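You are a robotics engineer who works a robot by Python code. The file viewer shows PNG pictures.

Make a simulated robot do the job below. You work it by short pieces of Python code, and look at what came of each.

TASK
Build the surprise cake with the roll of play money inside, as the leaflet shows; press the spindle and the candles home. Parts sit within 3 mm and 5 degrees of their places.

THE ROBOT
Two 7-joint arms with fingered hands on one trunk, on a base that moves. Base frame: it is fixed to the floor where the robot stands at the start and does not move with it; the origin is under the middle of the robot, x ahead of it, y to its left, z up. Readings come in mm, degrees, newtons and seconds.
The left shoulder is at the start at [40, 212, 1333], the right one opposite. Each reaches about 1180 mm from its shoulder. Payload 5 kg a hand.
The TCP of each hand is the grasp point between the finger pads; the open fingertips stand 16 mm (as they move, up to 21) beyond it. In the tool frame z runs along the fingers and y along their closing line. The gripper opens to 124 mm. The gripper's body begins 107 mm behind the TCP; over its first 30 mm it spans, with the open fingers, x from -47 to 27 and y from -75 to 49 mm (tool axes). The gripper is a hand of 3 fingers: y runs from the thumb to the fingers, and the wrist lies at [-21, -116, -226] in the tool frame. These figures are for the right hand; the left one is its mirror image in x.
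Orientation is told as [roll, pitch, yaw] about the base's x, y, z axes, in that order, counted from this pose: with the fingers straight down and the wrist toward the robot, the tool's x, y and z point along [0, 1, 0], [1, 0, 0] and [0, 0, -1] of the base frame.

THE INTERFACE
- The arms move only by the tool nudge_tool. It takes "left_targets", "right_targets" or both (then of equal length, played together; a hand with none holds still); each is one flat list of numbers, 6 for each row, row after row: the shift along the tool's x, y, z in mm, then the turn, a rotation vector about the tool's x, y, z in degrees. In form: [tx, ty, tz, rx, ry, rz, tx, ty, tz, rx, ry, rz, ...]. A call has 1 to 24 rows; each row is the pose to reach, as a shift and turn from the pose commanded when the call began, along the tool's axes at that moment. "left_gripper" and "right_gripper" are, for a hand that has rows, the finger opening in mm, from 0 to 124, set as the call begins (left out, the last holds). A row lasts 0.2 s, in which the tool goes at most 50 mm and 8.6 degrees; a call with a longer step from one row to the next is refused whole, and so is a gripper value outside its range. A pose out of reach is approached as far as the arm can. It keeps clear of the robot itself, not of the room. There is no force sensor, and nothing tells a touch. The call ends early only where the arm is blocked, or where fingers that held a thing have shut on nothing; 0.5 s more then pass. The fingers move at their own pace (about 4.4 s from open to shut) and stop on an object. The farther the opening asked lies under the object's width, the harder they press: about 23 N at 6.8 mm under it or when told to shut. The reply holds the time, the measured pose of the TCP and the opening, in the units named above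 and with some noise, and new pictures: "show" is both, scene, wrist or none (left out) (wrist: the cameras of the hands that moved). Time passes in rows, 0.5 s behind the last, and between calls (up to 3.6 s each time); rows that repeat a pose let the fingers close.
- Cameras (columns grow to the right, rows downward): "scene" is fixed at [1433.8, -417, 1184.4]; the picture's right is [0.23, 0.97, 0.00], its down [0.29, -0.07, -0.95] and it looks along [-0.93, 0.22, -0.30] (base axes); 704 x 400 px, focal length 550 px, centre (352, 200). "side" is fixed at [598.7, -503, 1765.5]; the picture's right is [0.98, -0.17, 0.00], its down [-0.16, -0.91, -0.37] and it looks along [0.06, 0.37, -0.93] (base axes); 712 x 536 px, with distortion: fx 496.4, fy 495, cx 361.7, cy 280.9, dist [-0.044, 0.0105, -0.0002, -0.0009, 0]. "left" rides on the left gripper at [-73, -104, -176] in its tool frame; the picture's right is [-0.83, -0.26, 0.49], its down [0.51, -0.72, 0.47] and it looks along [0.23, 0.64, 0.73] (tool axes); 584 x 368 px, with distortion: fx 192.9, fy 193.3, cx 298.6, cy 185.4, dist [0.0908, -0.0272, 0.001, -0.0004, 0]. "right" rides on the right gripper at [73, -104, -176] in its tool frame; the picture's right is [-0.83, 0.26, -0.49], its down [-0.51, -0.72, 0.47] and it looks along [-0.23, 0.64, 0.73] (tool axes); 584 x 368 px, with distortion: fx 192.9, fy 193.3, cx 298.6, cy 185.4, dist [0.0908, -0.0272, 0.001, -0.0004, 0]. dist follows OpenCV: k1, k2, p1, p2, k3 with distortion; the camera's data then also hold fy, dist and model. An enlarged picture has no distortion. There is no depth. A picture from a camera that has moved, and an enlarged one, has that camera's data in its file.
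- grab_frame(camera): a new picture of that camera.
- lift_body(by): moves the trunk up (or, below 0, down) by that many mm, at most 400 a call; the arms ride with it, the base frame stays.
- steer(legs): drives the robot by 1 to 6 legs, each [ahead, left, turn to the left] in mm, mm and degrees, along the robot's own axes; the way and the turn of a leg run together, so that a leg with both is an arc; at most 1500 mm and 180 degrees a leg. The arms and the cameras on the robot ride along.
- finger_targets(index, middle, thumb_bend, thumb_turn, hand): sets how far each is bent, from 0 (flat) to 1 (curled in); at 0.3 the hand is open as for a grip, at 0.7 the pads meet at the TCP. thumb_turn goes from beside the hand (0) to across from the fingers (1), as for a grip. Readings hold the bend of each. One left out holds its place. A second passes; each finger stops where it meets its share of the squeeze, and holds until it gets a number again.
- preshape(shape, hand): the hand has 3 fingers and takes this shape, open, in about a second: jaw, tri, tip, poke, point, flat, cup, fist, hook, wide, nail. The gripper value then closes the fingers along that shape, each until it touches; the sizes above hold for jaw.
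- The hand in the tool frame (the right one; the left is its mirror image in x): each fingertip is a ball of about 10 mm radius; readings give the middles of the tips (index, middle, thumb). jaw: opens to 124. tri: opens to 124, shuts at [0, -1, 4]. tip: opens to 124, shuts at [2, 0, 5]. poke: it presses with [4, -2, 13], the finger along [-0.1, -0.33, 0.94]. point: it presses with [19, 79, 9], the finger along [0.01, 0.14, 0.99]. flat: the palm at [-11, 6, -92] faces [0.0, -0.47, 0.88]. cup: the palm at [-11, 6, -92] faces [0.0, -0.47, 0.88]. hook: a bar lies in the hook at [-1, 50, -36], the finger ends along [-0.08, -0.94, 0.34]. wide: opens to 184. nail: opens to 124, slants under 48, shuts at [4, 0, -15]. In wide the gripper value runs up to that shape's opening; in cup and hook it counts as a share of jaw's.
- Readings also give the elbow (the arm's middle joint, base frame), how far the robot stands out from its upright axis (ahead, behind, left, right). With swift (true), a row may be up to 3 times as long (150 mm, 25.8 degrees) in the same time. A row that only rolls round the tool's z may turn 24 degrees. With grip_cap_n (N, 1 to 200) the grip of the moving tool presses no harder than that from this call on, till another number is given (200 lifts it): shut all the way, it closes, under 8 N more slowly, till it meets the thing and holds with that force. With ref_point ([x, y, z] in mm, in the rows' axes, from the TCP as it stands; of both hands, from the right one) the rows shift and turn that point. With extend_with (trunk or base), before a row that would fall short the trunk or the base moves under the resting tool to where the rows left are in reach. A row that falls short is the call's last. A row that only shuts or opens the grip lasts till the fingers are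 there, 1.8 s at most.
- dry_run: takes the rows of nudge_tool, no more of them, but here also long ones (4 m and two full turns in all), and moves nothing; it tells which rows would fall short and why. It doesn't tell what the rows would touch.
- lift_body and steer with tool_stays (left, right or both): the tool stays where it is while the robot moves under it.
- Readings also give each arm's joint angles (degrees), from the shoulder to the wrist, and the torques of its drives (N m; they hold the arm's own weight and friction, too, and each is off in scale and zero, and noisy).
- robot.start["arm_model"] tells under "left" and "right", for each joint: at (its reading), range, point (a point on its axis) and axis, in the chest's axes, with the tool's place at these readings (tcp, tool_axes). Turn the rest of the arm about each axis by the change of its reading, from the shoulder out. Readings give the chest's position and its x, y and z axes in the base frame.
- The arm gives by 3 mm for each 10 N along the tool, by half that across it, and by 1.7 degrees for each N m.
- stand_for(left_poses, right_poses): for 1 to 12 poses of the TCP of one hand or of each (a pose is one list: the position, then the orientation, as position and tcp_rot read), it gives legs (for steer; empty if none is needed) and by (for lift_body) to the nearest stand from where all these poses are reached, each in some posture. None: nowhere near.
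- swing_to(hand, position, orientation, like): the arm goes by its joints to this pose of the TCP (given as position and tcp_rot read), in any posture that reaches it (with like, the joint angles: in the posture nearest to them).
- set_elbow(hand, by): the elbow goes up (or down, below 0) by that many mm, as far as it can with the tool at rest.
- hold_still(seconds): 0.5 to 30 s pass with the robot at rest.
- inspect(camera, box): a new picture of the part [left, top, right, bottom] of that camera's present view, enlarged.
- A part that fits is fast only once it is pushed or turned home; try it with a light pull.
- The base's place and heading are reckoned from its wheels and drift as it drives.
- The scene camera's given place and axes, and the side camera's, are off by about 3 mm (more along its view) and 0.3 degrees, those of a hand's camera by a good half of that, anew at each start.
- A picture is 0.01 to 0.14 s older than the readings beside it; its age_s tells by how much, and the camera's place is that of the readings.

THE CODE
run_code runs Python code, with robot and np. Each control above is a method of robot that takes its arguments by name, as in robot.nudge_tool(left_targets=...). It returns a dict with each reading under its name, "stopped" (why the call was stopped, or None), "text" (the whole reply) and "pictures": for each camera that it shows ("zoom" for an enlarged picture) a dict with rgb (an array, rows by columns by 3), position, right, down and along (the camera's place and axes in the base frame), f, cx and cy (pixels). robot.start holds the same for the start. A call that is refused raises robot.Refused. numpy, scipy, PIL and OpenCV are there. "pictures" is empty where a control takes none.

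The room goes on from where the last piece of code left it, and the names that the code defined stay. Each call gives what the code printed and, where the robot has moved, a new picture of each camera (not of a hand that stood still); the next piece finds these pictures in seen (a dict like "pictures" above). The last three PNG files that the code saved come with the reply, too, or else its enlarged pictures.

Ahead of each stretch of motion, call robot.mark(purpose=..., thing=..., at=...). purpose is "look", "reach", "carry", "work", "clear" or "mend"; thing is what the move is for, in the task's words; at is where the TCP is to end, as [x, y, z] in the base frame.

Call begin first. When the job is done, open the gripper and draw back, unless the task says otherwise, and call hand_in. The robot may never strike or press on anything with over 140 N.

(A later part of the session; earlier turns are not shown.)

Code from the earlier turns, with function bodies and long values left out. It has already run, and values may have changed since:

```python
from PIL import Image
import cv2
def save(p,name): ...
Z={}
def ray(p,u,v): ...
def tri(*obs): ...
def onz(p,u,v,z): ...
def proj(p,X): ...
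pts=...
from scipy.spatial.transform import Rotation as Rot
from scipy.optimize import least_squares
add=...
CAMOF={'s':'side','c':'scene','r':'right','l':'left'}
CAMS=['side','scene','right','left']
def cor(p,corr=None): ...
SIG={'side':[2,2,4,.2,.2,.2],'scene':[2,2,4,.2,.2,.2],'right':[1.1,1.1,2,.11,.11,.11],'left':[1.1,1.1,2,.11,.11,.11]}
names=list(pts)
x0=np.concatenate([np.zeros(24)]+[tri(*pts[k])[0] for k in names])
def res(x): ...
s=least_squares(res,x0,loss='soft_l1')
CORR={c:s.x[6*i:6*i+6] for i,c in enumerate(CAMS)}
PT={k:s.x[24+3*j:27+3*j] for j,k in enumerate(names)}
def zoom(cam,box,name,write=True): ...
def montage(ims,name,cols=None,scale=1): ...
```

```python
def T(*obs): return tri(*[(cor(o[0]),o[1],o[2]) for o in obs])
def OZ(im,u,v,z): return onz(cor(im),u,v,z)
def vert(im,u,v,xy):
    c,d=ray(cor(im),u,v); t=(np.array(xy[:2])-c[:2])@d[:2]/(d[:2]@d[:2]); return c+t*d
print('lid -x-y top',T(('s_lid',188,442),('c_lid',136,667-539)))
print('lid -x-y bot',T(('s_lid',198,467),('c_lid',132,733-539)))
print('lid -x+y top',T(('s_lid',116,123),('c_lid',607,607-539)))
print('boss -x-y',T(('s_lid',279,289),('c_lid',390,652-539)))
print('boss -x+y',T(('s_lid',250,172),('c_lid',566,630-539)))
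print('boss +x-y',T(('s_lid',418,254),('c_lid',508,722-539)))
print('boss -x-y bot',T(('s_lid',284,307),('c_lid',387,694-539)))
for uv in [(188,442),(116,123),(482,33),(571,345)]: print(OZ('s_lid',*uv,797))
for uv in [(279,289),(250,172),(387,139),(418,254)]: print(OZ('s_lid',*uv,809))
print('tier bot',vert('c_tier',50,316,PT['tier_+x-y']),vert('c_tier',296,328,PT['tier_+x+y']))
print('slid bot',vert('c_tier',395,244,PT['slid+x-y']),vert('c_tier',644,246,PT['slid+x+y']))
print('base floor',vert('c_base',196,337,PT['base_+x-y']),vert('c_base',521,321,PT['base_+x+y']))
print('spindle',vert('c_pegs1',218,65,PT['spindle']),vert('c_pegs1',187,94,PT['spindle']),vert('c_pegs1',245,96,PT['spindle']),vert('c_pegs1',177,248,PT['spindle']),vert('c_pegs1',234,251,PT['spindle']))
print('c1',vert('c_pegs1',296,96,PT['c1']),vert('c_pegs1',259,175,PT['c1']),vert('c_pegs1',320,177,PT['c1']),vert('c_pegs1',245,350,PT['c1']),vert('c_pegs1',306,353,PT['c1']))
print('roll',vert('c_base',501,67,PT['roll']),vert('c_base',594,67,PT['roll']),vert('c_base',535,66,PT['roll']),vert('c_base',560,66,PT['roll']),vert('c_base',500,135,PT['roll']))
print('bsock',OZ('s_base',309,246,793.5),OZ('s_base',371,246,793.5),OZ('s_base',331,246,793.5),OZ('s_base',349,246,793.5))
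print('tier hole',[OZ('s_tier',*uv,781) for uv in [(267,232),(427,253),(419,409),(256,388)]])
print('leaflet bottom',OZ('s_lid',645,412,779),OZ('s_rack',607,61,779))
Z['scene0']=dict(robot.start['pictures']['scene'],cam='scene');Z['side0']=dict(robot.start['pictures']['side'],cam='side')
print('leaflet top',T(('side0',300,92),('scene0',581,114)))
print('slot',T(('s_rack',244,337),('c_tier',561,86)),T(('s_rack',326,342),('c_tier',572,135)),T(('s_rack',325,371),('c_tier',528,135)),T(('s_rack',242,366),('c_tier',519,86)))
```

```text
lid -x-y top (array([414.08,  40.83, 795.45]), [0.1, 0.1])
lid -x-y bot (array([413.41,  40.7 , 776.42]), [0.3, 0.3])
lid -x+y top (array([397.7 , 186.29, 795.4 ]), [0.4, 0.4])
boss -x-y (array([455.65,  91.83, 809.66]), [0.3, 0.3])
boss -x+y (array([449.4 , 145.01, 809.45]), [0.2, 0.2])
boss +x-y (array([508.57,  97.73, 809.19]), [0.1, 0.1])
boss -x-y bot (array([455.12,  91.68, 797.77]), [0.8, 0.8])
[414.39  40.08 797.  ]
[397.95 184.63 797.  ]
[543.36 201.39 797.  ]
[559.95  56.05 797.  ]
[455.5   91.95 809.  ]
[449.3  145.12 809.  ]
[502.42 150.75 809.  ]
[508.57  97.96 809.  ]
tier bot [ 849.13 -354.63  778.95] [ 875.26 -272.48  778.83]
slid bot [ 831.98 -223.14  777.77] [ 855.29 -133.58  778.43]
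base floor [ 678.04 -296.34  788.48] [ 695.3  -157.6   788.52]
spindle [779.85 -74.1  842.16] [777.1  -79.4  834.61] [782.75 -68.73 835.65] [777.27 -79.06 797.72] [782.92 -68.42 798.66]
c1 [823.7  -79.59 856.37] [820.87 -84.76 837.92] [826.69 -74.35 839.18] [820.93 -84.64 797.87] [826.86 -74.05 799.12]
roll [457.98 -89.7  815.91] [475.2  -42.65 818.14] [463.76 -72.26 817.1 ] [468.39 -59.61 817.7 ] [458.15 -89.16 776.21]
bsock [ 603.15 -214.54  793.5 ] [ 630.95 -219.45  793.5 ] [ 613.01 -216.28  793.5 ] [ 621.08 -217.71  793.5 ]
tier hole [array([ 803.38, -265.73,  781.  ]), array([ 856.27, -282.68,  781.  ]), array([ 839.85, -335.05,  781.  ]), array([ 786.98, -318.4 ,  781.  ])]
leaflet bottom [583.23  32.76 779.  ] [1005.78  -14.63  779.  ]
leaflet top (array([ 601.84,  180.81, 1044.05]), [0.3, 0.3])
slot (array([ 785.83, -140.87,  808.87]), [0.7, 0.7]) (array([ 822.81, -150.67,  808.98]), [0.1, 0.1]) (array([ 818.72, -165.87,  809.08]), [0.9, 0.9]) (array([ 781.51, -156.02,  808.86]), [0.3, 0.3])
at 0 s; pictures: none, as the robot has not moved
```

```python
from scipy.ndimage import map_coordinates, gaussian_filter
def Rz(a): return Rot.from_euler('z',a,degrees=True).as_matrix()
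def RPY(r): return Rot.from_euler('xyz',r,degrees=True).as_matrix()
def seg(a,b,n=14,m=0.06):
    a=np.array(a,float);b=np.array(b,float);t=np.linspace(m,1-m,n)[:,None]
    return a+t*(b-a),np.tile((b-a)/np.linalg.norm(b-a),(n,1))
def circ(c,r,n=24,a0=0,a1=360):
    a=np.radians(np.linspace(a0,a1,n,endpoint=False))
    return np.array(c,float)+r*np.stack([np.cos(a),np.sin(a),0*a],1),np.stack([-np.sin(a),np.cos(a),0*a],1)
def rect(hx,hy,z,c=(0,0),n=14):
    C=[(c[0]+sx*hx,c[1]+sy*hy,z) for sx,sy in [(-1,-1),(1,-1),(1,1),(-1,1)]]
    return [seg(C[i],C[(i+1)%4],n) for i in range(4)]
def boxe(hx,hy,z0,z1,cam,c=(0,0),n=14,bottom=True,top=True):
    C=[np.array((c[0]+sx*hx,c[1]+sy*hy)) for sx,sy in [(-1,-1),(1,-1),(1,1),(-1,1)]]
    N=[(0,-1),(1,0),(0,1),(-1,0)]
    vis=[np.dot(N[i],cam[:2]-C[i])>0 for i in range(4)]
    E=rect(hx,hy,z1,c,n) if top else []
    for i in range(4):
        if vis[i] and bottom: E.append(seg([*C[i],z0],[*C[(i+1)%4],z0],n))
        if vis[i]!=vis[i-1]: E.append(seg([*C[i],z0],[*C[i],z1],max(3,int((z1-z0)/6)),0.15))
    return E
def cyl(c,r,z0,z1,cam,n=10,r1=None):
    d=cam[:2]-np.array(c[:2]);d=d/np.linalg.norm(d);p=np.array([-d[1],d[0]]);r1=r if r1 is None else r1
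    return [seg([*(np.array(c[:2])+s*r*p),z0],[*(np.array(c[:2])+s*r1*p),z1],n) for s in (-1,1)]
# part models: local frame, D = sizes
D=dict(bw=70.15,bwi=67.2,bsz=-48.,bsr=14.,bsh=4.1,pinz=-60.5,pinp=97.5,
 tw=43.1,twi=40.2,th=51.,thole=27.6, sw=46.2,sh=15.,kx=19.2,ky=7.9,kz=16.,kc=14.2,sx=29.2,sy=-24.3,sz=10.6,sr=8.,shr=3.1,
 lw=73.2,lh=18.5,bo=26.7,boh=14., rr=25.,rh=40.,rhole=6.75, pr=6.)
def m_base(D,cam): return rect(D['bw'],D['bw'],0,n=24)+rect(D['bwi'],D['bwi'],0,n=24)+([circ((0,0,D['bsz']),D['bsr']),circ((0,0,D['bsz']),D['bsh'],12)] if cam[2]>1.0*np.abs(cam[:2]).max() else [])
def m_tier(D,cam): return boxe(D['tw'],D['tw'],-D['th'],0,cam)+rect(D['twi'],D['twi'],0)
def m_slid(D,cam):
    E=boxe(D['sw'],D['sw'],-D['sh'],0,cam)+boxe(D['kx'],D['ky'],0,D['kz'],cam,(0,D['kc']),n=6)
    for i in (-1,0,1): E+=[circ((i*D['sx'],D['sy'],D['sz']),D['sr'],16),circ((i*D['sx'],D['sy'],D['sz']),D['shr'],12)]
    return E
def m_lid(D,cam): return boxe(D['lw'],D['lw'],-D['lh'],0,cam,n=24)+boxe(D['bo'],D['bo'],0,D['boh'],cam)
def m_roll(D,cam): return [circ((0,0,0),D['rr'],36),circ((0,0,0),D['rhole'],20)]+cyl((0,0),D['rr'],-D['rh'],0,cam)
def m_spin(D,cam): return cyl((0,0),D['pr'],1,36,cam,14)+[circ((0,0,44),3.5,10)]
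def m_cand(D,cam): return cyl((0,0),D['pr'],1,40,cam,16)
MOD=dict(base=m_base,tier=m_tier,slid=m_slid,lid=m_lid,roll=m_roll,spin=m_spin,c1=m_cand,c2=m_cand,c3=m_cand)
POSE=dict(base=[616.95,-218.8,847.8,0,0,-7.1],tier=[821.2,-300.4,828.5,0,0,-17.6],slid=[798.85,-167.07,792.7,0,0,-14.5],lid=[478.9,121.5,795.4,0,0,6.4],roll=[466,-65.9,817.4,0,0,0],
 spin=[780,-73.9,798.2,0,0,0],c1=[823.8,-79.4,798.3,0,0,0],c2=[867.7,-84.9,798.4,0,0,0],c3=[911.5,-90.5,798.5,0,0,0])
POSE={k:np.array(v,float) for k,v in POSE.items()}
def edges(k,pose,D,camloc):
    E=MOD[k](D,camloc);R=RPY(pose[3:])
    return np.concatenate([e[0] for e in E])@R.T+pose[:3],np.concatenate([e[1] for e in E])@R.T
def match(im,k,pose,r=5,thr=4.):
    p=cor(im);camloc=RPY(pose[3:]).T@(p['position']-pose[:3])
    X,Tn=edges(k,pose,D,camloc);uv=proj(p,X);t=proj(p,X+0.3*Tn)-uv;t/=np.linalg.norm(t,axis=1)[:,None]+1e-9;n=np.stack([-t[:,1],t[:,0]],1)
    if 'sm' not in Z[im]: Z[im]['sm']=gaussian_filter(np.asarray(Z[im]['rgb'],np.float32),(0.7,0.7,0))
    I=Z[im]['sm'];H,W=I.shape[:2]
    s=np.arange(-r-1,r+1.01,0.5)
    prof=0
    for o in (-3,-1.5,0,1.5,3):
        q=uv[:,None,:]+s[None,:,None]*n[:,None,:]+o*t[:,None,:]
        prof=prof+np.stack([map_coordinates(I[...,c],[q[...,1],q[...,0]],order=1,mode='nearest') for c in range(3)],-1)/5
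    g=np.linalg.norm(prof[:,2:]-prof[:,:-2],axis=2);ss=s[1:-1]
    j=np.argmax(g*np.exp(-0.5*(ss/(r*0.9))**2),1);j=np.clip(j,1,len(ss)-2);i=np.arange(len(j))
    for _ in range(2): j=np.clip(j+np.argmax(np.stack([g[i,j-1],g[i,j],g[i,j+1]],1),1)-1,1,len(ss)-2)
    a,b,c=g[i,j-1],g[i,j],g[i,j+1];off=ss[j]+0.5*np.clip(0.5*(a-c)/(a-2*b+c-1e-9),-.5,.5)
    ok=(b>thr)&(b>=a)&(b>=c)&(uv[:,0]>r+3)&(uv[:,0]<W-r-4)&(uv[:,1]>r+3)&(uv[:,1]<H-r-4)&((X-p['position'])@p['along']>20)
    if 'occ' in Z[im]: ok&=~occluded(p['position'],X,Z[im]['occ'])
    return dict(im=im,k=k,camloc=camloc,ok=ok,q=(uv+off[:,None]*n)[ok],n=n[ok],off=off[ok])
def eres(m,pose,D,p):
    X,_=edges(m['k'],pose,D,m['camloc'])
    if not m['ok'].any(): return np.zeros(0)
    return np.sum((proj(p,X[m['ok']])-m['q'])*m['n'],1)
def overlay(im,poses,sc=1):
    I=np.asarray(Z[im]['rgb']).astype(np.uint8).copy();p=cor(im)
    if sc!=1: I=cv2.resize(I,None,fx=sc,fy=sc,interpolation=cv2.INTER_CUBIC)
    for k,pose in poses.items():
        X,_=edges(k,pose,D,RPY(pose[3:]).T@(p['position']-pose[:3]))
        for u,v in proj(p,X):
            if abs(u)<3000 and abs(v)<3000: cv2.circle(I,(int(round(((u+.5)*sc-.5)*16)),int(round(((v+.5)*sc-.5)*16))),18,(0,255,255),-1,cv2.LINE_AA,4)
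    return I
FULL={c:dict(robot.start['pictures'][c],cam=c) for c in CAMS}
def look(cam,X,half,name,fresh=True):
    if fresh and cam in('left','right'): FULL[cam]=dict(robot.grab_frame(camera=cam)['pictures'][cam],cam=cam)
    p=cor(FULL[cam]);H,W=p['rgb'].shape[:2];u,v=proj(p,X)[0]
    dz=(np.array(X)-p['position'])@p['along'];hh=max(half*p['f']/dz,H/14);hh=min(hh,H/2);hw=hh*W/H
    u=np.clip(u,hw,W-hw);v=np.clip(v,hh,H-hh)
    return zoom(cam,[round(u-hw),round(v-hh),round(u+hw),round(v+hh)],name,0)
VIEWS=[]
for cam,objs in dict(side=['base','tier','slid','lid','roll','c1'],scene=['base','tier','slid','lid','roll','c1','c3'],right=['base','tier','slid','c1'],left=['base','tier','slid','c1']).items():
    for k in objs:
        half=dict(base=95,tier=65,slid=60,lid=90,roll=40,c1=55,c3=50)[k]*(0.6 if cam=='scene' else 1)
        nm=f'{cam}0_{k}';look(cam,POSE[k][:3]+[0,0,20 if k[0]=='c' else -15],half,nm,False)
        VIEWS+=[(nm,o) for o in (['spin','c1','c2','c3'] if k[0]=='c' else [k])]
ims=sorted(set(v[0] for v in VIEWS))
montage([overlay(i,{k:POSE[k] for n,k in VIEWS if n==i}) for i in ims if i[0]=='s'],'m1',4,0.65)
montage([overlay(i,{k:POSE[k] for n,k in VIEWS if n==i}) for i in ims if i[0]!='s'],'m2',3,0.9)
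```

```text
at 0 s; pictures: m1.png, m2.png
```

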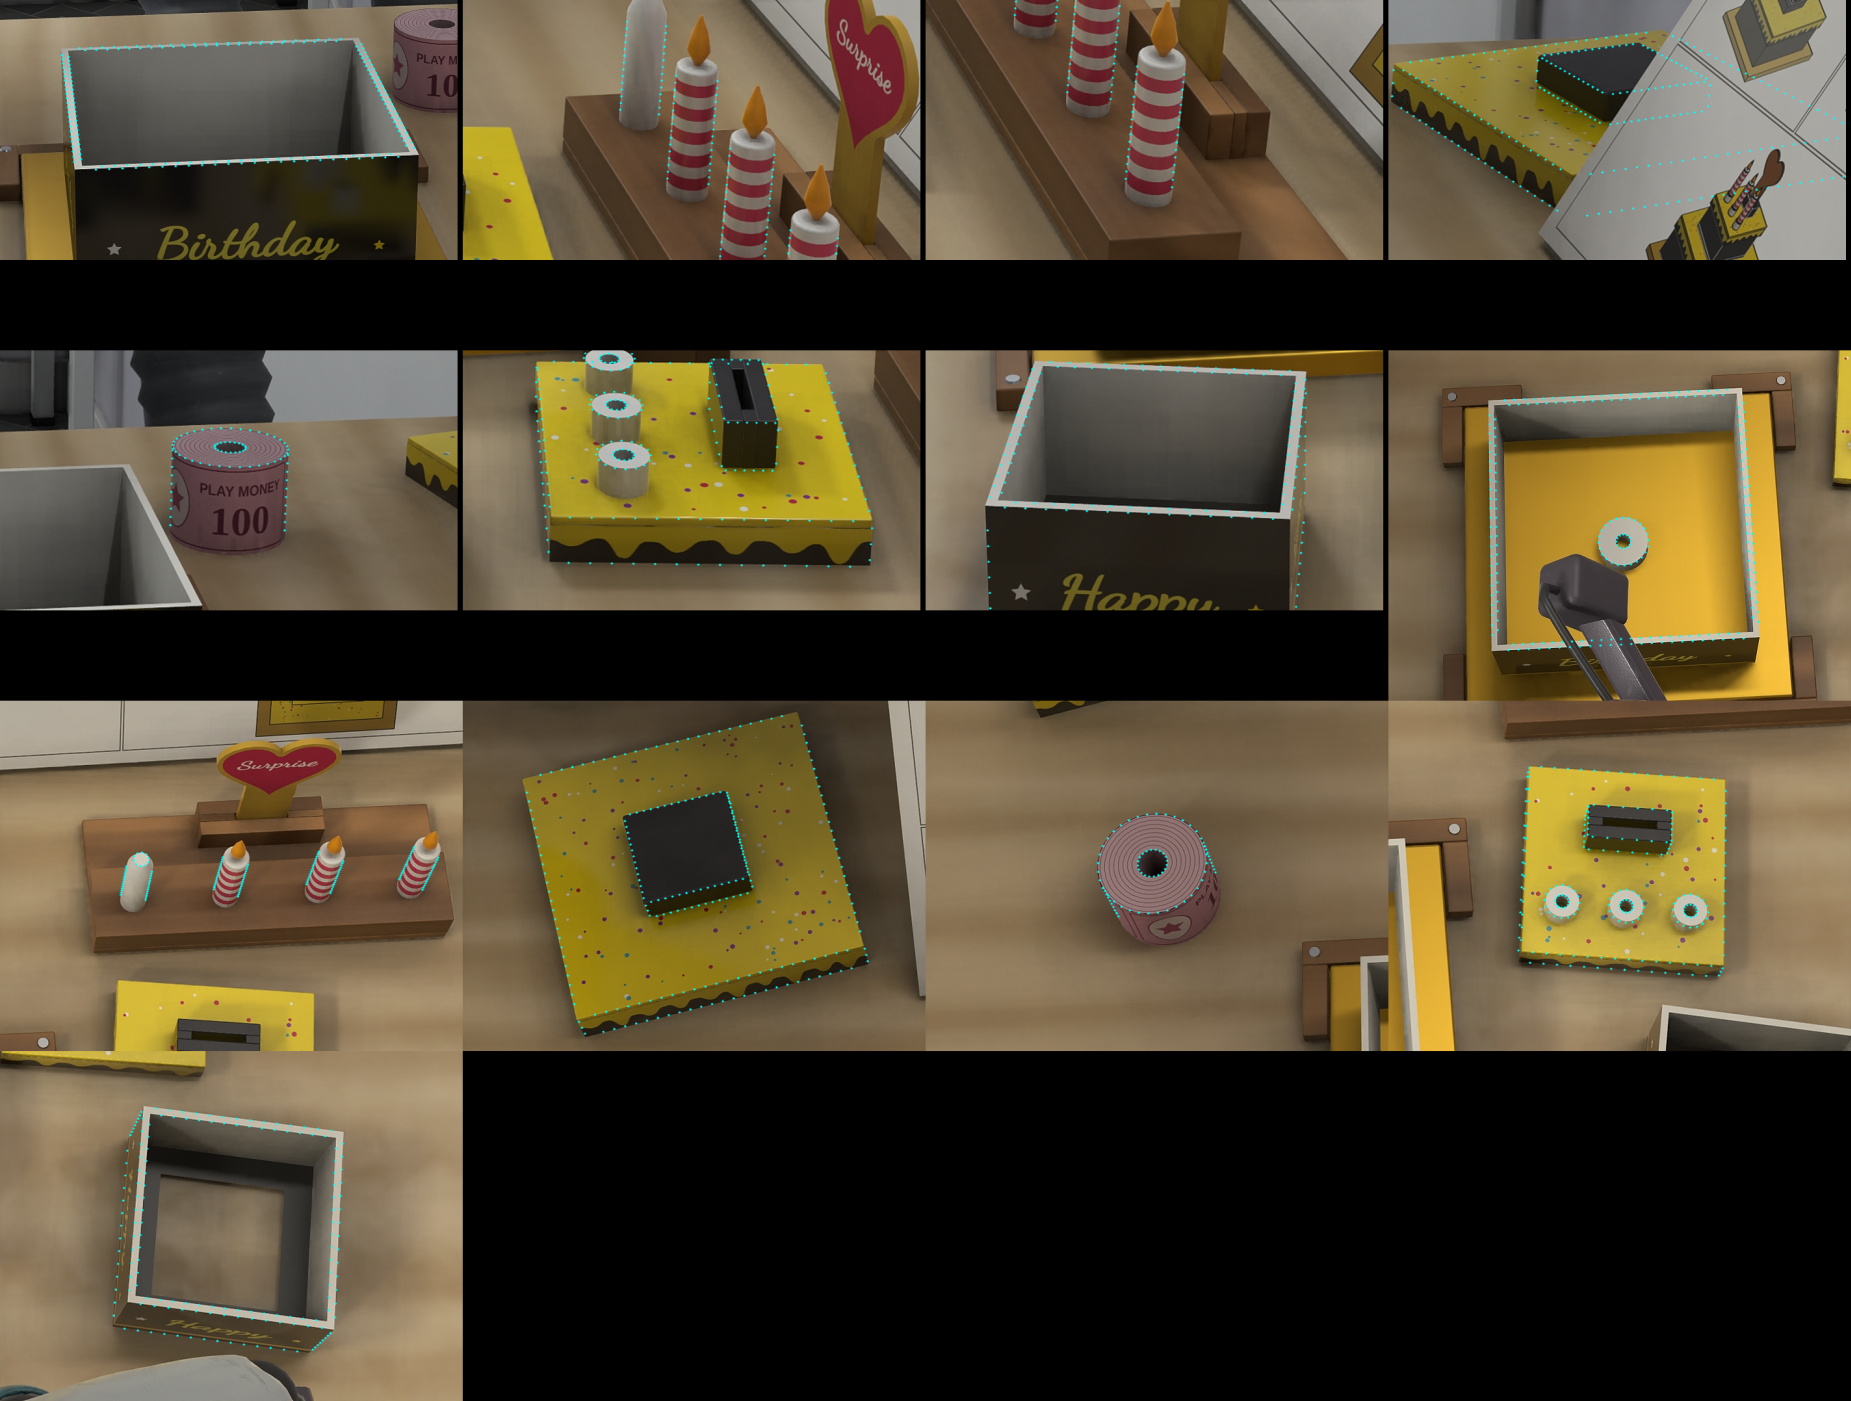

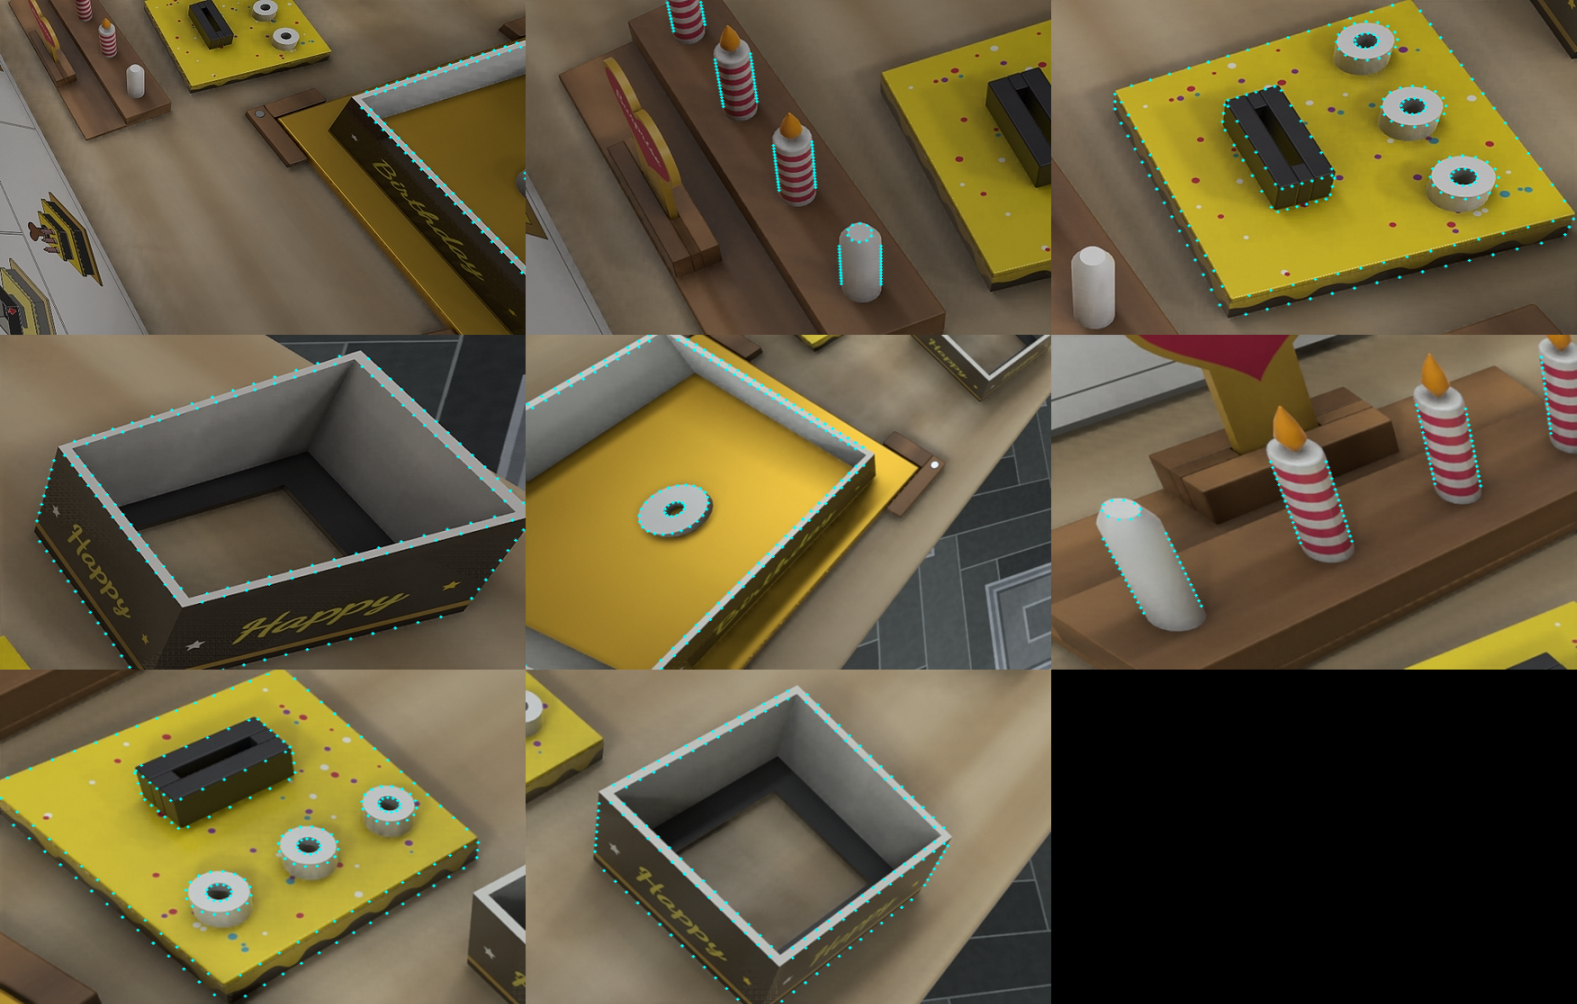

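```python
D['th']=50.;D['sh']=14.5;D['lh']=18.
DK=['bw','bwi','bsz','bsr','bsh','tw','twi','th','sw','sh','kx','ky','kz','kc','sx','sy','sz','sr','shr','lw','lh','bo','boh','rr','rhole','pr']
def bundle(views,DK,rs=(5,4,3),cams=CAMS):
    global CORR,D
    objs=sorted(set(k for _,k in views))
    for r in rs:
        M=[match(im,k,POSE[k],r) for im,k in views]
        x0=np.concatenate([CORR[c] for c in cams]+[POSE[k][[0,1,2,5]] for k in objs]+[[D[k] for k in DK]])
        n=6*len(cams)
        def unpack(x):
            corr=dict(CORR);corr.update({c:x[6*i:6*i+6] for i,c in enumerate(cams)})
            ps={k:np.array([*x[n+4*i:n+4*i+3],0,0,x[n+4*i+3]]) for i,k in enumerate(objs)}
            d=dict(D);d.update(zip(DK,x[n+4*len(objs):]));return corr,ps,d
        def f(x):
            corr,ps,d=unpack(x);P={im:cor(im,corr) for im,_ in views}
            e=np.concatenate([eres(m,ps[m['k']],d,P[m['im']]) for m in M]);e=np.sign(e)*np.sqrt(np.log1p((e/0.6)**2))*0.6
            o=[e]+[corr[c]/np.array(SIG[c]) for c in cams]+[(x[n:]-x0[n:])/5]
            if all(k in ps for k in('tier','slid','lid')):
                o.append(np.array([ps['tier'][2]-d['th']-ps['slid'][2]+d['sh'],ps['tier'][2]-d['th']-ps['lid'][2]+d['lh']])/0.2)
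            return np.concatenate(o)
        s=least_squares(f,x0,max_nfev=6)
        CORR,ps,D=unpack(s.x);POSE.update(ps)
        print(r,np.median(np.abs(s.fun)),len(s.fun))
import time;t0=time.time()
bundle(VIEWS,DK,rs=(5,3))
print(time.time()-t0)
print(CORR);print({k:round(float(v),2) for k,v in D.items()})
for k in POSE: print(k,POSE[k])
```

```text
5 0.1415516800085672 3140
3 0.12692366677335187 3152
7.928649187088013
{'side': array([ 0.04,  1.33, -0.66,  0.1 , -0.04,  0.06]), 'scene': array([-1.82,  0.92,  1.25,  0.29, -0.26, -0.14]), 'right': array([-0.79,  0.04, -0.93, -0.08,  0.07, -0.02]), 'left': array([-0.6 , -0.59,  0.41,  0.06, -0.01, -0.18])}
{'bw': 70.24, 'bwi': 67.11, 'bsz': -47.93, 'bsr': 14.01, 'bsh': 3.96, 'pinz': -60.5, 'pinp': 97.5, 'tw': 43.14, 'twi': 40.05, 'th': 50.14, 'thole': 27.6, 'sw': 46.1, 'sh': 14.94, 'kx': 18.95, 'ky': 7.82, 'kz': 16.13, 'kc': 14.08, 'sx': 29.07, 'sy': -24.05, 'sz': 10.3, 'sr': 7.51, 'shr': 3.03, 'lw': 73.27, 'lh': 18.82, 'bo': 26.69, 'boh': 13.76, 'rr': 24.76, 'rh': 40.0, 'rhole': 6.86, 'pr': 6.1}
base [ 616.58 -218.77  849.46    0.      0.     -7.02]
tier [ 820.66 -300.26  829.44    0.      0.    -17.78]
slid [ 798.6  -167.15  794.03    0.      0.    -14.25]
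lid [478.76 120.57 798.07   0.     0.     6.48]
roll [466.08 -66.47 819.3    0.     0.     1.42]
spin [779.84 -74.23 799.5    0.     0.    -8.44]
c1 [823.6  -79.68 798.32   0.     0.     1.71]
c2 [867.43 -85.08 798.18   0.     0.    -1.53]
c3 [911.31 -90.49 798.63   0.     0.    -0.88]
at 0 s; pictures: none, as the robot has not moved
```

```python
R0=np.array([[0,1,0],[1,0,0],[0,0,-1]],float).T
def RT(rpy): return RPY(rpy)@R0
def rpy_of(R): return Rot.from_matrix(R@R0.T).as_euler('xyz',degrees=True)
CMD=dict(p=np.array(robot.start['right_position'],float),R=RT([0,0,0]))
LAST=robot.start
def path(wps,v=42.,w=7.5,blend=30.,acc=16.,end=None):
    """wps: list of (pos, rpy or R). smooth rows with rounded corners"""
    P=[CMD['p']]+[np.array(p,float) for p,_ in wps]
    Rs=[CMD['R']]+[RT(r) if np.ndim(r)==1 else r for _,r in wps]
    Q=np.array([np.concatenate([p,np.degrees(Rot.from_matrix(R@CMD['R'].T).as_rotvec())*v/w]) for p,R in zip(P,Rs)])
    pts=[Q[0]]
    for i in range(1,len(Q)-1):
        a=Q[i-1]-Q[i];b=Q[i+1]-Q[i];la,lb=np.linalg.norm(a),np.linalg.norm(b)
        A=Q[i]+a*min(blend,la/2)/la;B=Q[i]+b*min(blend,lb/2)/lb
        pts+=[(1-t)**2*A+2*t*(1-t)*Q[i]+t*t*B for t in np.linspace(0,1,12)]
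    pts=np.array(pts+[Q[-1]]);s=np.concatenate([[0],np.cumsum(np.linalg.norm(np.diff(pts,axis=0),axis=1)+1e-9)]);L=s[-1]
    end=end or acc*0.7
    for n in range(1,200):
        st=np.array([min(v,acc*(i+1),end*(n-i)) for i in range(n)])
        if st.sum()>=L: break
    ss=np.cumsum(st)*L/st.sum()
    q=np.stack([np.interp(ss,s,pts[:,j]) for j in range(6)],1)
    return [(x[:3],Rot.from_rotvec(np.radians(x[3:]*w/v)).as_matrix()@CMD['R']) for x in q]
def rows(poses):
    o=[]
    for p,R in poses: o+=list(CMD['R'].T@(p-CMD['p']))+list(np.degrees(Rot.from_matrix(CMD['R'].T@R).as_rotvec()))
    return [float(x) for x in o]
def rep(r):
    print('t',r['t'],'stop',r['stopped'],'pos',r['right_position'],'rot',r['right_tcp_rot'],'w',r['right_width'],'| cmd',CMD['p'],rpy_of(CMD['R']))
    print('  tips',np.array(r['right_fingertips']).tolist(),'q',r['right_joint angles'],'elbow',r['right_elbow'],'tq',r['right_joint torques'])
def play(poses,grip=None,cap=None,quiet=False):
    global LAST
    for i in range(0,len(poses),24):
        ch=poses[i:i+24];kw={}
        if grip is not None and i==0: kw['right_gripper']=float(grip)
        if cap is not None and i==0: kw['grip_cap_n']=cap
        r=robot.nudge_tool(right_targets=rows(ch),**kw);LAST=r
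        CMD['p'],CMD['R']=np.array(ch[-1][0]),ch[-1][1]
        if r['stopped']:
            print(r['text']);raise RuntimeError('stopped: '+str(r['stopped']))
    if not quiet: rep(r)
    return r
def go(wps,grip=None,cap=None,**k): return play(path(wps,**k),grip,cap)
def grip(g,cap=None,n=1): return play([(CMD['p'],CMD['R'])]*n,g,cap)
def dry(wps):
    r=robot.dry_run(right_targets=rows([(np.array(p,float),RT(o)) for p,o in wps]));print(r['text'])
def mark(purpose,thing,at): robot.mark(purpose=purpose,thing=thing,at=[round(float(a),1) for a in at])
dry([([776,-74,900],[0,0,83]),([776,-74,835],[0,0,83]),([776,-74,920],[0,0,83]),([613,-218,920],[0,0,83]),([613,-218,835],[0,0,83]),([613,-218,900],[0,0,83]),([464,-66,900],[0,0,83]),([464,-66,810],[0,0,83]),([464,-66,900],[0,0,83]),([476,120,900],[0,0,96]),([476,120,814],[0,0,96]),([476,120,900],[0,0,96]),([817,-300,920],[0,0,72]),([911,-90,920],[0,0,50]),([911,-90,835],[0,0,50]),([823,-80,835],[0,0,0]),([613,-240,1000],[0,0,55])])
print('heart cleft',T(('s_rack',346,68),('c_pegs1',545,110)))
print('heart tip',T(('s_rack',333,117),('c_pegs1',519,291),('r_rack',248,108)))
print('wall',OZ('side0',180,279,0))
```

```text
right hand would fall short: row 1, 2, 3, 4, 5, 6, 7, 8, 10, 12, 13, 14, 15, 16, 17 (row 1: joint 7 at its end (1 is at the shoulder); short by 217.0 mm and 47.0 degrees; another posture of the arm reaches the last pose; with extend_with the robot looks for a place from which the rows are in reach)
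right fingertips at the last pose, as now bent (base frame): [[646.0, -176.0, 995.0], [667.0, -190.0, 994.0], [571.0, -299.0, 997.0]]
heart cleft (array([850.46, -39.71, 863.2 ]), [1.0, 1.0])
heart tip (array([850.19, -42.32, 823.31]), [0.8, 0.3, 0.6])
wall [ 31.59 331.86   0.  ]
at 0 s; pictures: scene, side
```

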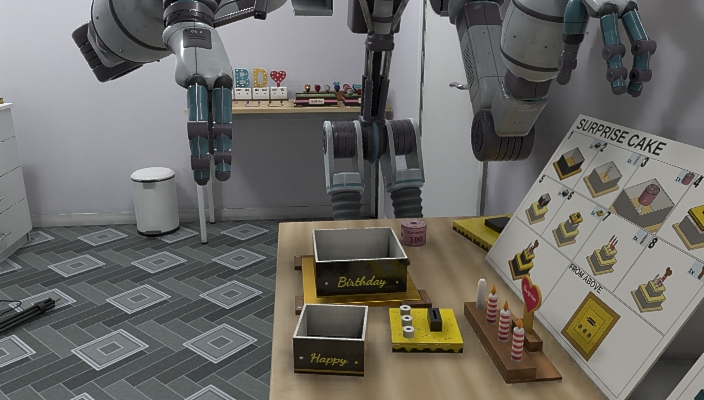

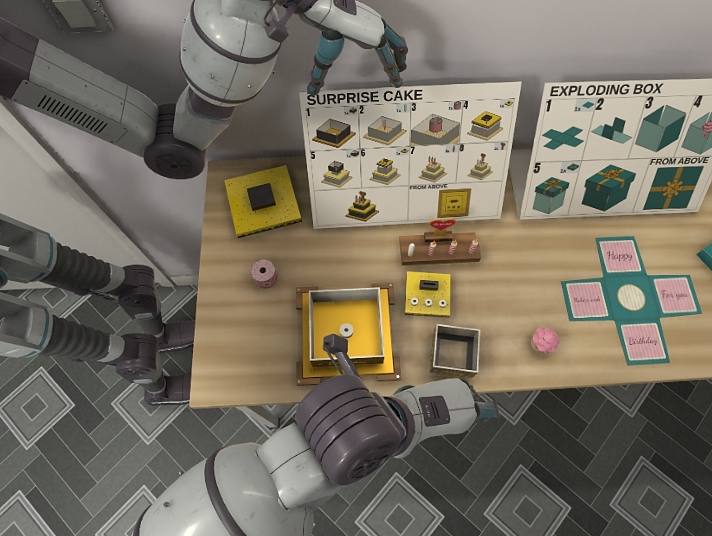

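```python
AM=robot.start['arm_model']
def fk(q,hand='right',r=None):
    r=r or LAST;m=AM[hand];R=np.eye(3);t=np.zeros(3);J=[]
    for i in range(7):
        a=np.array(m['axis'][i]);a=a/np.linalg.norm(a);p=np.array(m['point'][i]);J.append(R@p+t)
        Ri=Rot.from_rotvec(a*np.radians(q[i]-m['at'][i])).as_matrix()
        t=R@(p-Ri@p)+t;R=R@Ri
    C=np.array(r['chest axes']).T;c=np.array(r['chest position'])
    return c+C@(R@np.array(m['tcp'])+t),C@R@np.array(m['tool_axes']).T,[c+C@j for j in J]
q0=np.array(robot.start['right_joint angles']);print(fk(q0))
RG=np.array(AM['right']['range'])
def ik(p,rpy,qs,wq=0.02):
    Rt=RT(rpy)
    def f(q):
        a,R,_=fk(q);return np.concatenate([a-p,5*np.degrees(Rot.from_matrix(R@Rt.T).as_rotvec()),wq*(q-qs)])
    s=least_squares(f,np.clip(qs,RG[:,0]+1,RG[:,1]-1),bounds=(RG[:,0],RG[:,1]));return s.x,np.linalg.norm(s.fun[:6])
qB=np.array([49,55,-27,100,52,-72,29.])
np.set_printoptions(precision=0)
for p in [(776,-74,835),(613,-218,835),(464,-66,810),(476,120,814),(817,-300,820),(911,-90,835),(613,-240,1000)]:
    for yaw in (-7,40,83):
        a,ea=ik(np.array(p),[0,0,yaw],q0);b,eb=ik(np.array(p),[0,0,yaw],qB)
        print(p,yaw,a,round(ea),'|',b,round(eb),fk(b)[2][3])
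np.set_printoptions(precision=2)
```

```text
(array([ 705.21, -430.75, 1023.09]), array([[-0.,  1., -0.],
       [ 1.,  0.,  0.],
       [ 0., -0., -1.]]), [array([  39.86, -127.7 , 1333.15]), array([  39.86, -211.4 , 1333.15]), array([  75.95, -338.25, 1276.51]), array([ 194.89, -626.62, 1149.56]), array([ 333.94, -590.02, 1173.07]), array([ 589.79, -452.24, 1248.73]), array([ 622.91, -452.19, 1204.79])])
(776, -74, 835) -7 [  57.   25.  -52.   93. -164.   78. -125.] 0 | [ 54.  23. -47.  92.  13. -79.  51.] 0 [ 332. -371.  988.]
(776, -74, 835) 40 [  69.   35.  -67.   87. -124.   51. -172.] 0 | [ 57.  29. -47.  87.  48. -61.  -2.] 0 [ 340. -418. 1021.]
(776, -74, 835) 83 [ 114.   21. -147.   73. -164.  -30. -111.] 34 | [ 61.  22. -40.  71.  72. -77. -58.] 0 [ 378. -368. 1031.]
(613, -218, 835) -7 [  35.   44.  -38.  119. -163.   79. -126.] 0 | [ 34.  43. -36. 119.  16. -79.  53.] 0 [ 175. -523.  995.]
(613, -218, 835) 40 [  51.   58.  -55.  112. -125.   49. -172.] 0 | [ 39.  52. -39. 112.  53. -56.   1.] 0 [ 185. -576. 1057.]
(613, -218, 835) 83 [ 119.   46. -147.  110. -123.    4. -172.] 76 | [ 43.  44. -33.  99.  81. -75. -55.] 0 [ 225. -532. 1028.]
(464, -66, 810) -7 [  85.   39. -115.  131. -164.   88.  -67.] 0 | [ 26.  32. -50. 131.  -5. -93.  62.] 0 [ 131. -443.  923.]
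(464, -66, 810) 40 [  32.   45.  -50.  129. -153.   64. -157.] 0 | [ 31.  45. -49. 129.  27. -65.  22.] 0 [ 152. -528.  991.]
(464, -66, 810) 83 [ 109.   42. -137.  120. -120.   14. -172.] 0 | [ 40.  46. -50. 120.  65. -63. -31.] 0 [ 201. -534. 1017.]
(476, 120, 814) -7 [  71.   18.  -97.  117. -164.  101.  -76.] 0 | [  37.   12.  -64.  117.  -11. -103.   68.] 0 [ 220. -282.  894.]
(476, 120, 814) 40 [  43.   24.  -63.  120. -164.   76. -148.] 0 | [ 41.  23. -61. 120.  15. -77.  30.] 0 [ 239. -367.  925.]
(476, 120, 814) 83 [  85.   30. -104.  112. -123.   39. -172.] 0 | [ 50.  26. -62. 112.  52. -67. -16.] 0 [ 295. -392.  969.]
(817, -300, 820) -7 [  52.   37.  -39.   85. -153.   65. -142.] 0 | [ 52.  37. -38.  85.  27. -65.  37.] 0 [ 292. -479. 1024.]
(817, -300, 820) 40 [ 112.   42. -138.   81.  -90.    9. -172.] 36 | [ 55.  37. -35.  74.  65. -60. -28.] 0 [ 309. -484. 1044.]
(817, -300, 820) 83 [ 104.   29. -147.   47. -164.  -56. -119.] 53 | [ 65.  28. -30.  51.  76. -85. -82.] 0 [ 382. -417. 1067.]
(911, -90, 835) -7 [  66.   16.  -48.   66. -162.   67. -136.] 0 | [ 65.  16. -47.  66.  18. -67.  43.] 0 [ 408. -314. 1044.]
(911, -90, 835) 40 [ 101.   24. -118.   64.  -90.   23. -172.] 25 | [ 68.  17. -43.  57.  54. -58. -20.] 0 [ 419. -330. 1065.]
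(911, -90, 835) 83 [ 100.    9. -147.   29. -164.  -56. -105.] 41 | [ 82.   4. -28.  18.  65. -76. -86.] 0 [ 487. -228. 1159.]
(613, -240, 1000) -7 [  47.   50.  -34.  128. -148.   92. -125.] 0 | [ 46.  49. -32. 128.  32. -93.  53.] 0 [ 228. -561. 1063.]
(613, -240, 1000) 40 [  58.   64.  -46.  120. -113.   62. -172.] 0 | [ 47.  57. -31. 120.  64. -70.   4.] 0 [ 207. -602. 1111.]
(613, -240, 1000) 83 [ 137.   53. -147.  123. -115.   18. -172.] 115 | [ 51.  48. -27. 107.  87. -87. -46.] 0 [ 253. -555. 1076.]
at 0 s; pictures: none, as the robot has not moved
```

```python
pS=np.array([765,-160,960.]);qS,e=ik(pS,[0,0,70],np.array([55,42,-35,90,70,-72,-35.]));print(qS,e,fk(qS)[2][3])
for t in np.linspace(0,1,11):
    p,R,J=fk(q0+(qS-q0)*t);line=CMD['p']+t*(pS-CMD['p'])
    print(round(t,1),p,round(np.linalg.norm(p-line)),'cam',p+R@[73,-104,-176],'wrist',J[5])
```

```text
[ 63.45  33.71 -37.41  85.66  75.1  -79.02 -39.54] 0.002071773654670083 [ 358.11 -458.73 1072.98]
0.0 [ 705.21 -430.75 1023.09] 2 cam [ 601.39 -357.87 1199.23] wrist [ 589.79 -452.24 1248.73]
0.1 [ 729.34 -306.22 1063.24] 110 cam [ 621.34 -337.27 1248.95] wrist [ 606.16 -442.92 1238.86]
0.2 [ 751.62 -227.05 1150.77] 208 cam [ 647.73 -350.99 1295.56] wrist [ 622.64 -431.66 1229.53]
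0.3 [ 784.59 -211.67 1248.7 ] 287 cam [ 681.58 -390.74 1315.34] wrist [ 639.12 -418.48 1220.85]
0.4 [ 832.64 -251.71 1314.53] 340 cam [ 717.33 -434.56 1294.86] wrist [ 655.52 -403.41 1212.93]
0.5 [ 888.5  -316.15 1318.84] 361 cam [ 744.82 -457.76 1238.73] wrist [ 671.72 -386.47 1205.85]
0.6 [ 935.23 -365.83 1257.9 ] 348 cam [ 754.43 -445.39 1167.91] wrist [ 687.61 -367.72 1199.7 ]
0.7 [ 953.14 -371.26 1154.64] 300 cam [ 742.68 -399.17 1109.45] wrist [ 703.06 -347.23 1194.55]
0.8 [ 928.71 -325.15 1047.99] 221 cam [ 714.84 -335.23 1083.69] wrist [ 717.95 -325.05 1190.44]
0.9 [ 861.37 -244.21  975.87] 117 cam [ 683.06 -274.64 1095.85] wrist [ 732.17 -301.29 1187.44]
1.0 [ 765. -160.  960.] 0 cam [ 660.84 -232.76 1135.99] wrist [ 745.58 -276.02 1185.56]
at 0 s; pictures: none, as the robot has not moved
```

```python
mark('reach','spindle',[776,-76,835])
try:
    r=robot.swing_to(hand='right',position=pS.tolist(),orientation=[0,0,70],like=qS.tolist());LAST=r
    CMD['p']=pS.copy();CMD['R']=RT([0,0,70]);print(r['text'])
except robot.Refused as e: print('refused',e)
```

```text
t: 6.2
left_position: [695.7, 121.3, 1110.4]
left_tcp_rot: [0.0, 0.0, 0.0]
left_width: 123.8
left_shape: jaw
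left_bend: [0.3, 0.3, 0.3, 0.97]
left_fingertips: [[-9.0, 71.5, 4.0], [15.7, 71.0, 5.1], [-0.2, -71.0, 1.4]]
left_joint angles: [51.8, -4.1, -6.0, 116.8, -4.7, -115.2, 3.9]
left_joint torques: [47.57, -3.4, -3.02, 15.23, -0.34, 2.05, 0.46]
left_elbow: [342.0, 174.5, 961.8]
right_position: [765.1, -159.4, 959.8]
right_tcp_rot: [0.0, 0.2, 69.9]
right_width: 124.0
right_shape: jaw
right_bend: [0.3, 0.3, 0.3, 0.97]
right_fingertips: [[9.1, 71.0, 3.9], [-16.4, 71.4, 5.1], [0.4, -71.8, 1.4]]
right_joint angles: [63.5, 33.6, -37.3, 85.8, 74.7, -79.2, -39.3]
right_joint torques: [38.38, 9.63, 13.28, 11.38, 0.75, 0.75, 0.07]
right_elbow: [359.1, -457.3, 1072.4]
trunk travel left (down, up): [-517.0, 46.0]
robot x, y, heading: [0.5, 1.2, 0.0]
stands out: [824.0, 260.0, 282.0, 555.0]
chest position: [20.9, 0.4, 1338.5]
chest axes: [[0.9576, 0.0, -0.2882], [0.0, 1.0, 0.0], [0.2882, 0.0, 0.9576]]
at 6 s; pictures: scene, right, side
```

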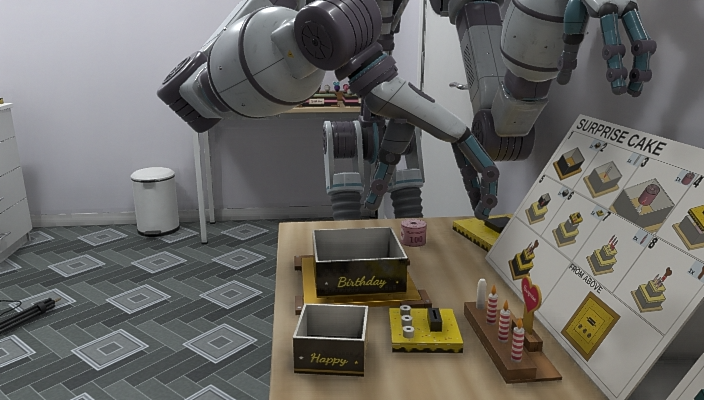

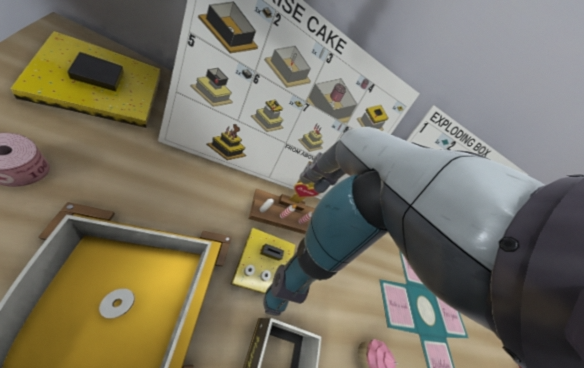

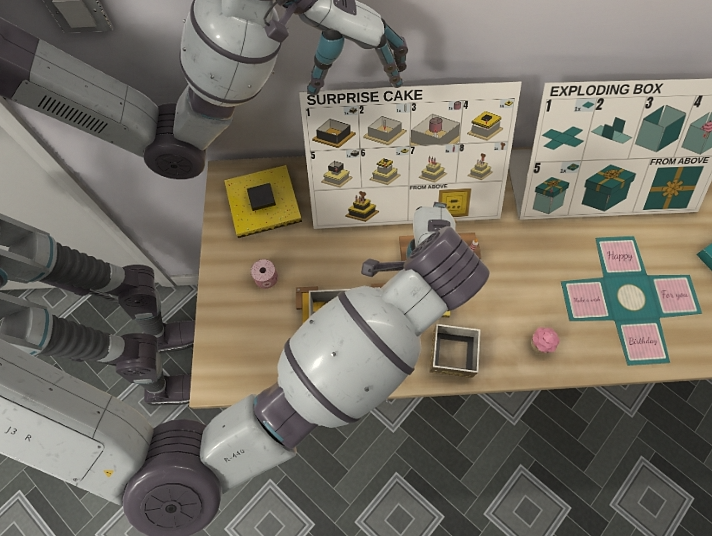

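```python
for k,half in dict(base=110,slid=60,lid=100,roll=50,spin=50,tier=60).items():
    nm=f'right1_{k}';p=look('right',POSE[k][:3]+[0,0,20 if k=='spin' else -10],half,nm);VIEWS.append((nm,k));print(p['position'],np.round(p['along'],4).tolist())
bundle(VIEWS,DK,rs=(6,4,3))
print(CORR);print({k:round(float(v),2) for k,v in D.items()})
for k in POSE: print(k,POSE[k])
montage([overlay(f'right1_{k}',{k:POSE[k]}) for k in ['base','slid','lid','roll','spin','tier']],'m1',3,0.9)
R=RT([0,0,80]);g=POSE['spin'][:3]-R@[-4,2,0];g[2]=872
go([(g+[0,0,25],[0,0,80]),(g,[0,0,80])],grip=30,v=25,acc=10)
```

```text
[ 660.2 -233.  1137. ] [0.4379, 0.5188, -0.7343]
[ 660.2 -233.  1137. ] [0.4379, 0.5188, -0.7343]
[ 660.2 -233.  1137. ] [0.4379, 0.5188, -0.7343]
[ 660.2 -233.  1137. ] [0.4379, 0.5188, -0.7343]
[ 660.2 -233.  1137. ] [0.4379, 0.5188, -0.7343]
[ 660.2 -233.  1137. ] [0.4379, 0.5188, -0.7343]
6 0.17776673044377303 3660
4 0.16446468684591134 3621
3 0.15852251346270288 3593
{'side': array([ 0.45,  1.32, -0.09,  0.1 , -0.09,  0.09]), 'scene': array([-2.47,  0.29,  2.88,  0.29, -0.23, -0.13]), 'right': array([-0.86, -0.22, -1.31, -0.12,  0.06, -0.09]), 'left': array([-0.28, -0.43,  0.24,  0.06,  0.03, -0.19])}
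{'bw': 70.15, 'bwi': 67.02, 'bsz': -48.04, 'bsr': 13.99, 'bsh': 3.96, 'pinz': -60.5, 'pinp': 97.5, 'tw': 43.07, 'twi': 39.98, 'th': 50.11, 'thole': 27.6, 'sw': 46.01, 'sh': 14.92, 'kx': 18.92, 'ky': 7.81, 'kz': 16.11, 'kc': 14.06, 'sx': 29.02, 'sy': -24.0, 'sz': 10.3, 'sr': 7.5, 'shr': 3.03, 'lw': 73.2, 'lh': 18.77, 'bo': 26.69, 'boh': 13.67, 'rr': 24.73, 'rh': 40.0, 'rhole': 6.83, 'pr': 6.09}
base [ 616.08 -218.85  850.19    0.      0.     -7.04]
tier [ 819.82 -300.32  830.2     0.      0.    -17.79]
slid [ 797.79 -167.4   794.78    0.      0.    -14.25]
lid [478.44 120.23 798.81   0.     0.     6.46]
roll [465.74 -66.65 820.04   0.     0.     4.92]
spin [779.07 -74.57 800.08   0.     0.   -22.35]
c1 [822.75 -80.03 797.91   0.     0.     4.23]
c2 [866.51 -85.44 798.06   0.     0.    -2.38]
c3 [910.32 -90.86 798.67   0.     0.    -0.91]
t 8.3 stop None pos [774.5, -75.2, 871.1] rot [0.0, 0.1, 79.9] w 31.4 | cmd [774.78 -75.84 872.  ] [ 0.  0. 80.]
  tips [[8.2, 22.0, 5.0], [-14.8, 24.3, 5.9], [0.1, -24.9, 2.9]] q [63.1, 24.5, -42.2, 75.5, 73.5, -76.2, -51.1] elbow [382.2, -389.2, 1045.4] tq [40.38, 5.29, 11.54, 12.31, 1.01, 0.75, 0.03]
at 8 s; pictures: scene, right, side, m1.png
```

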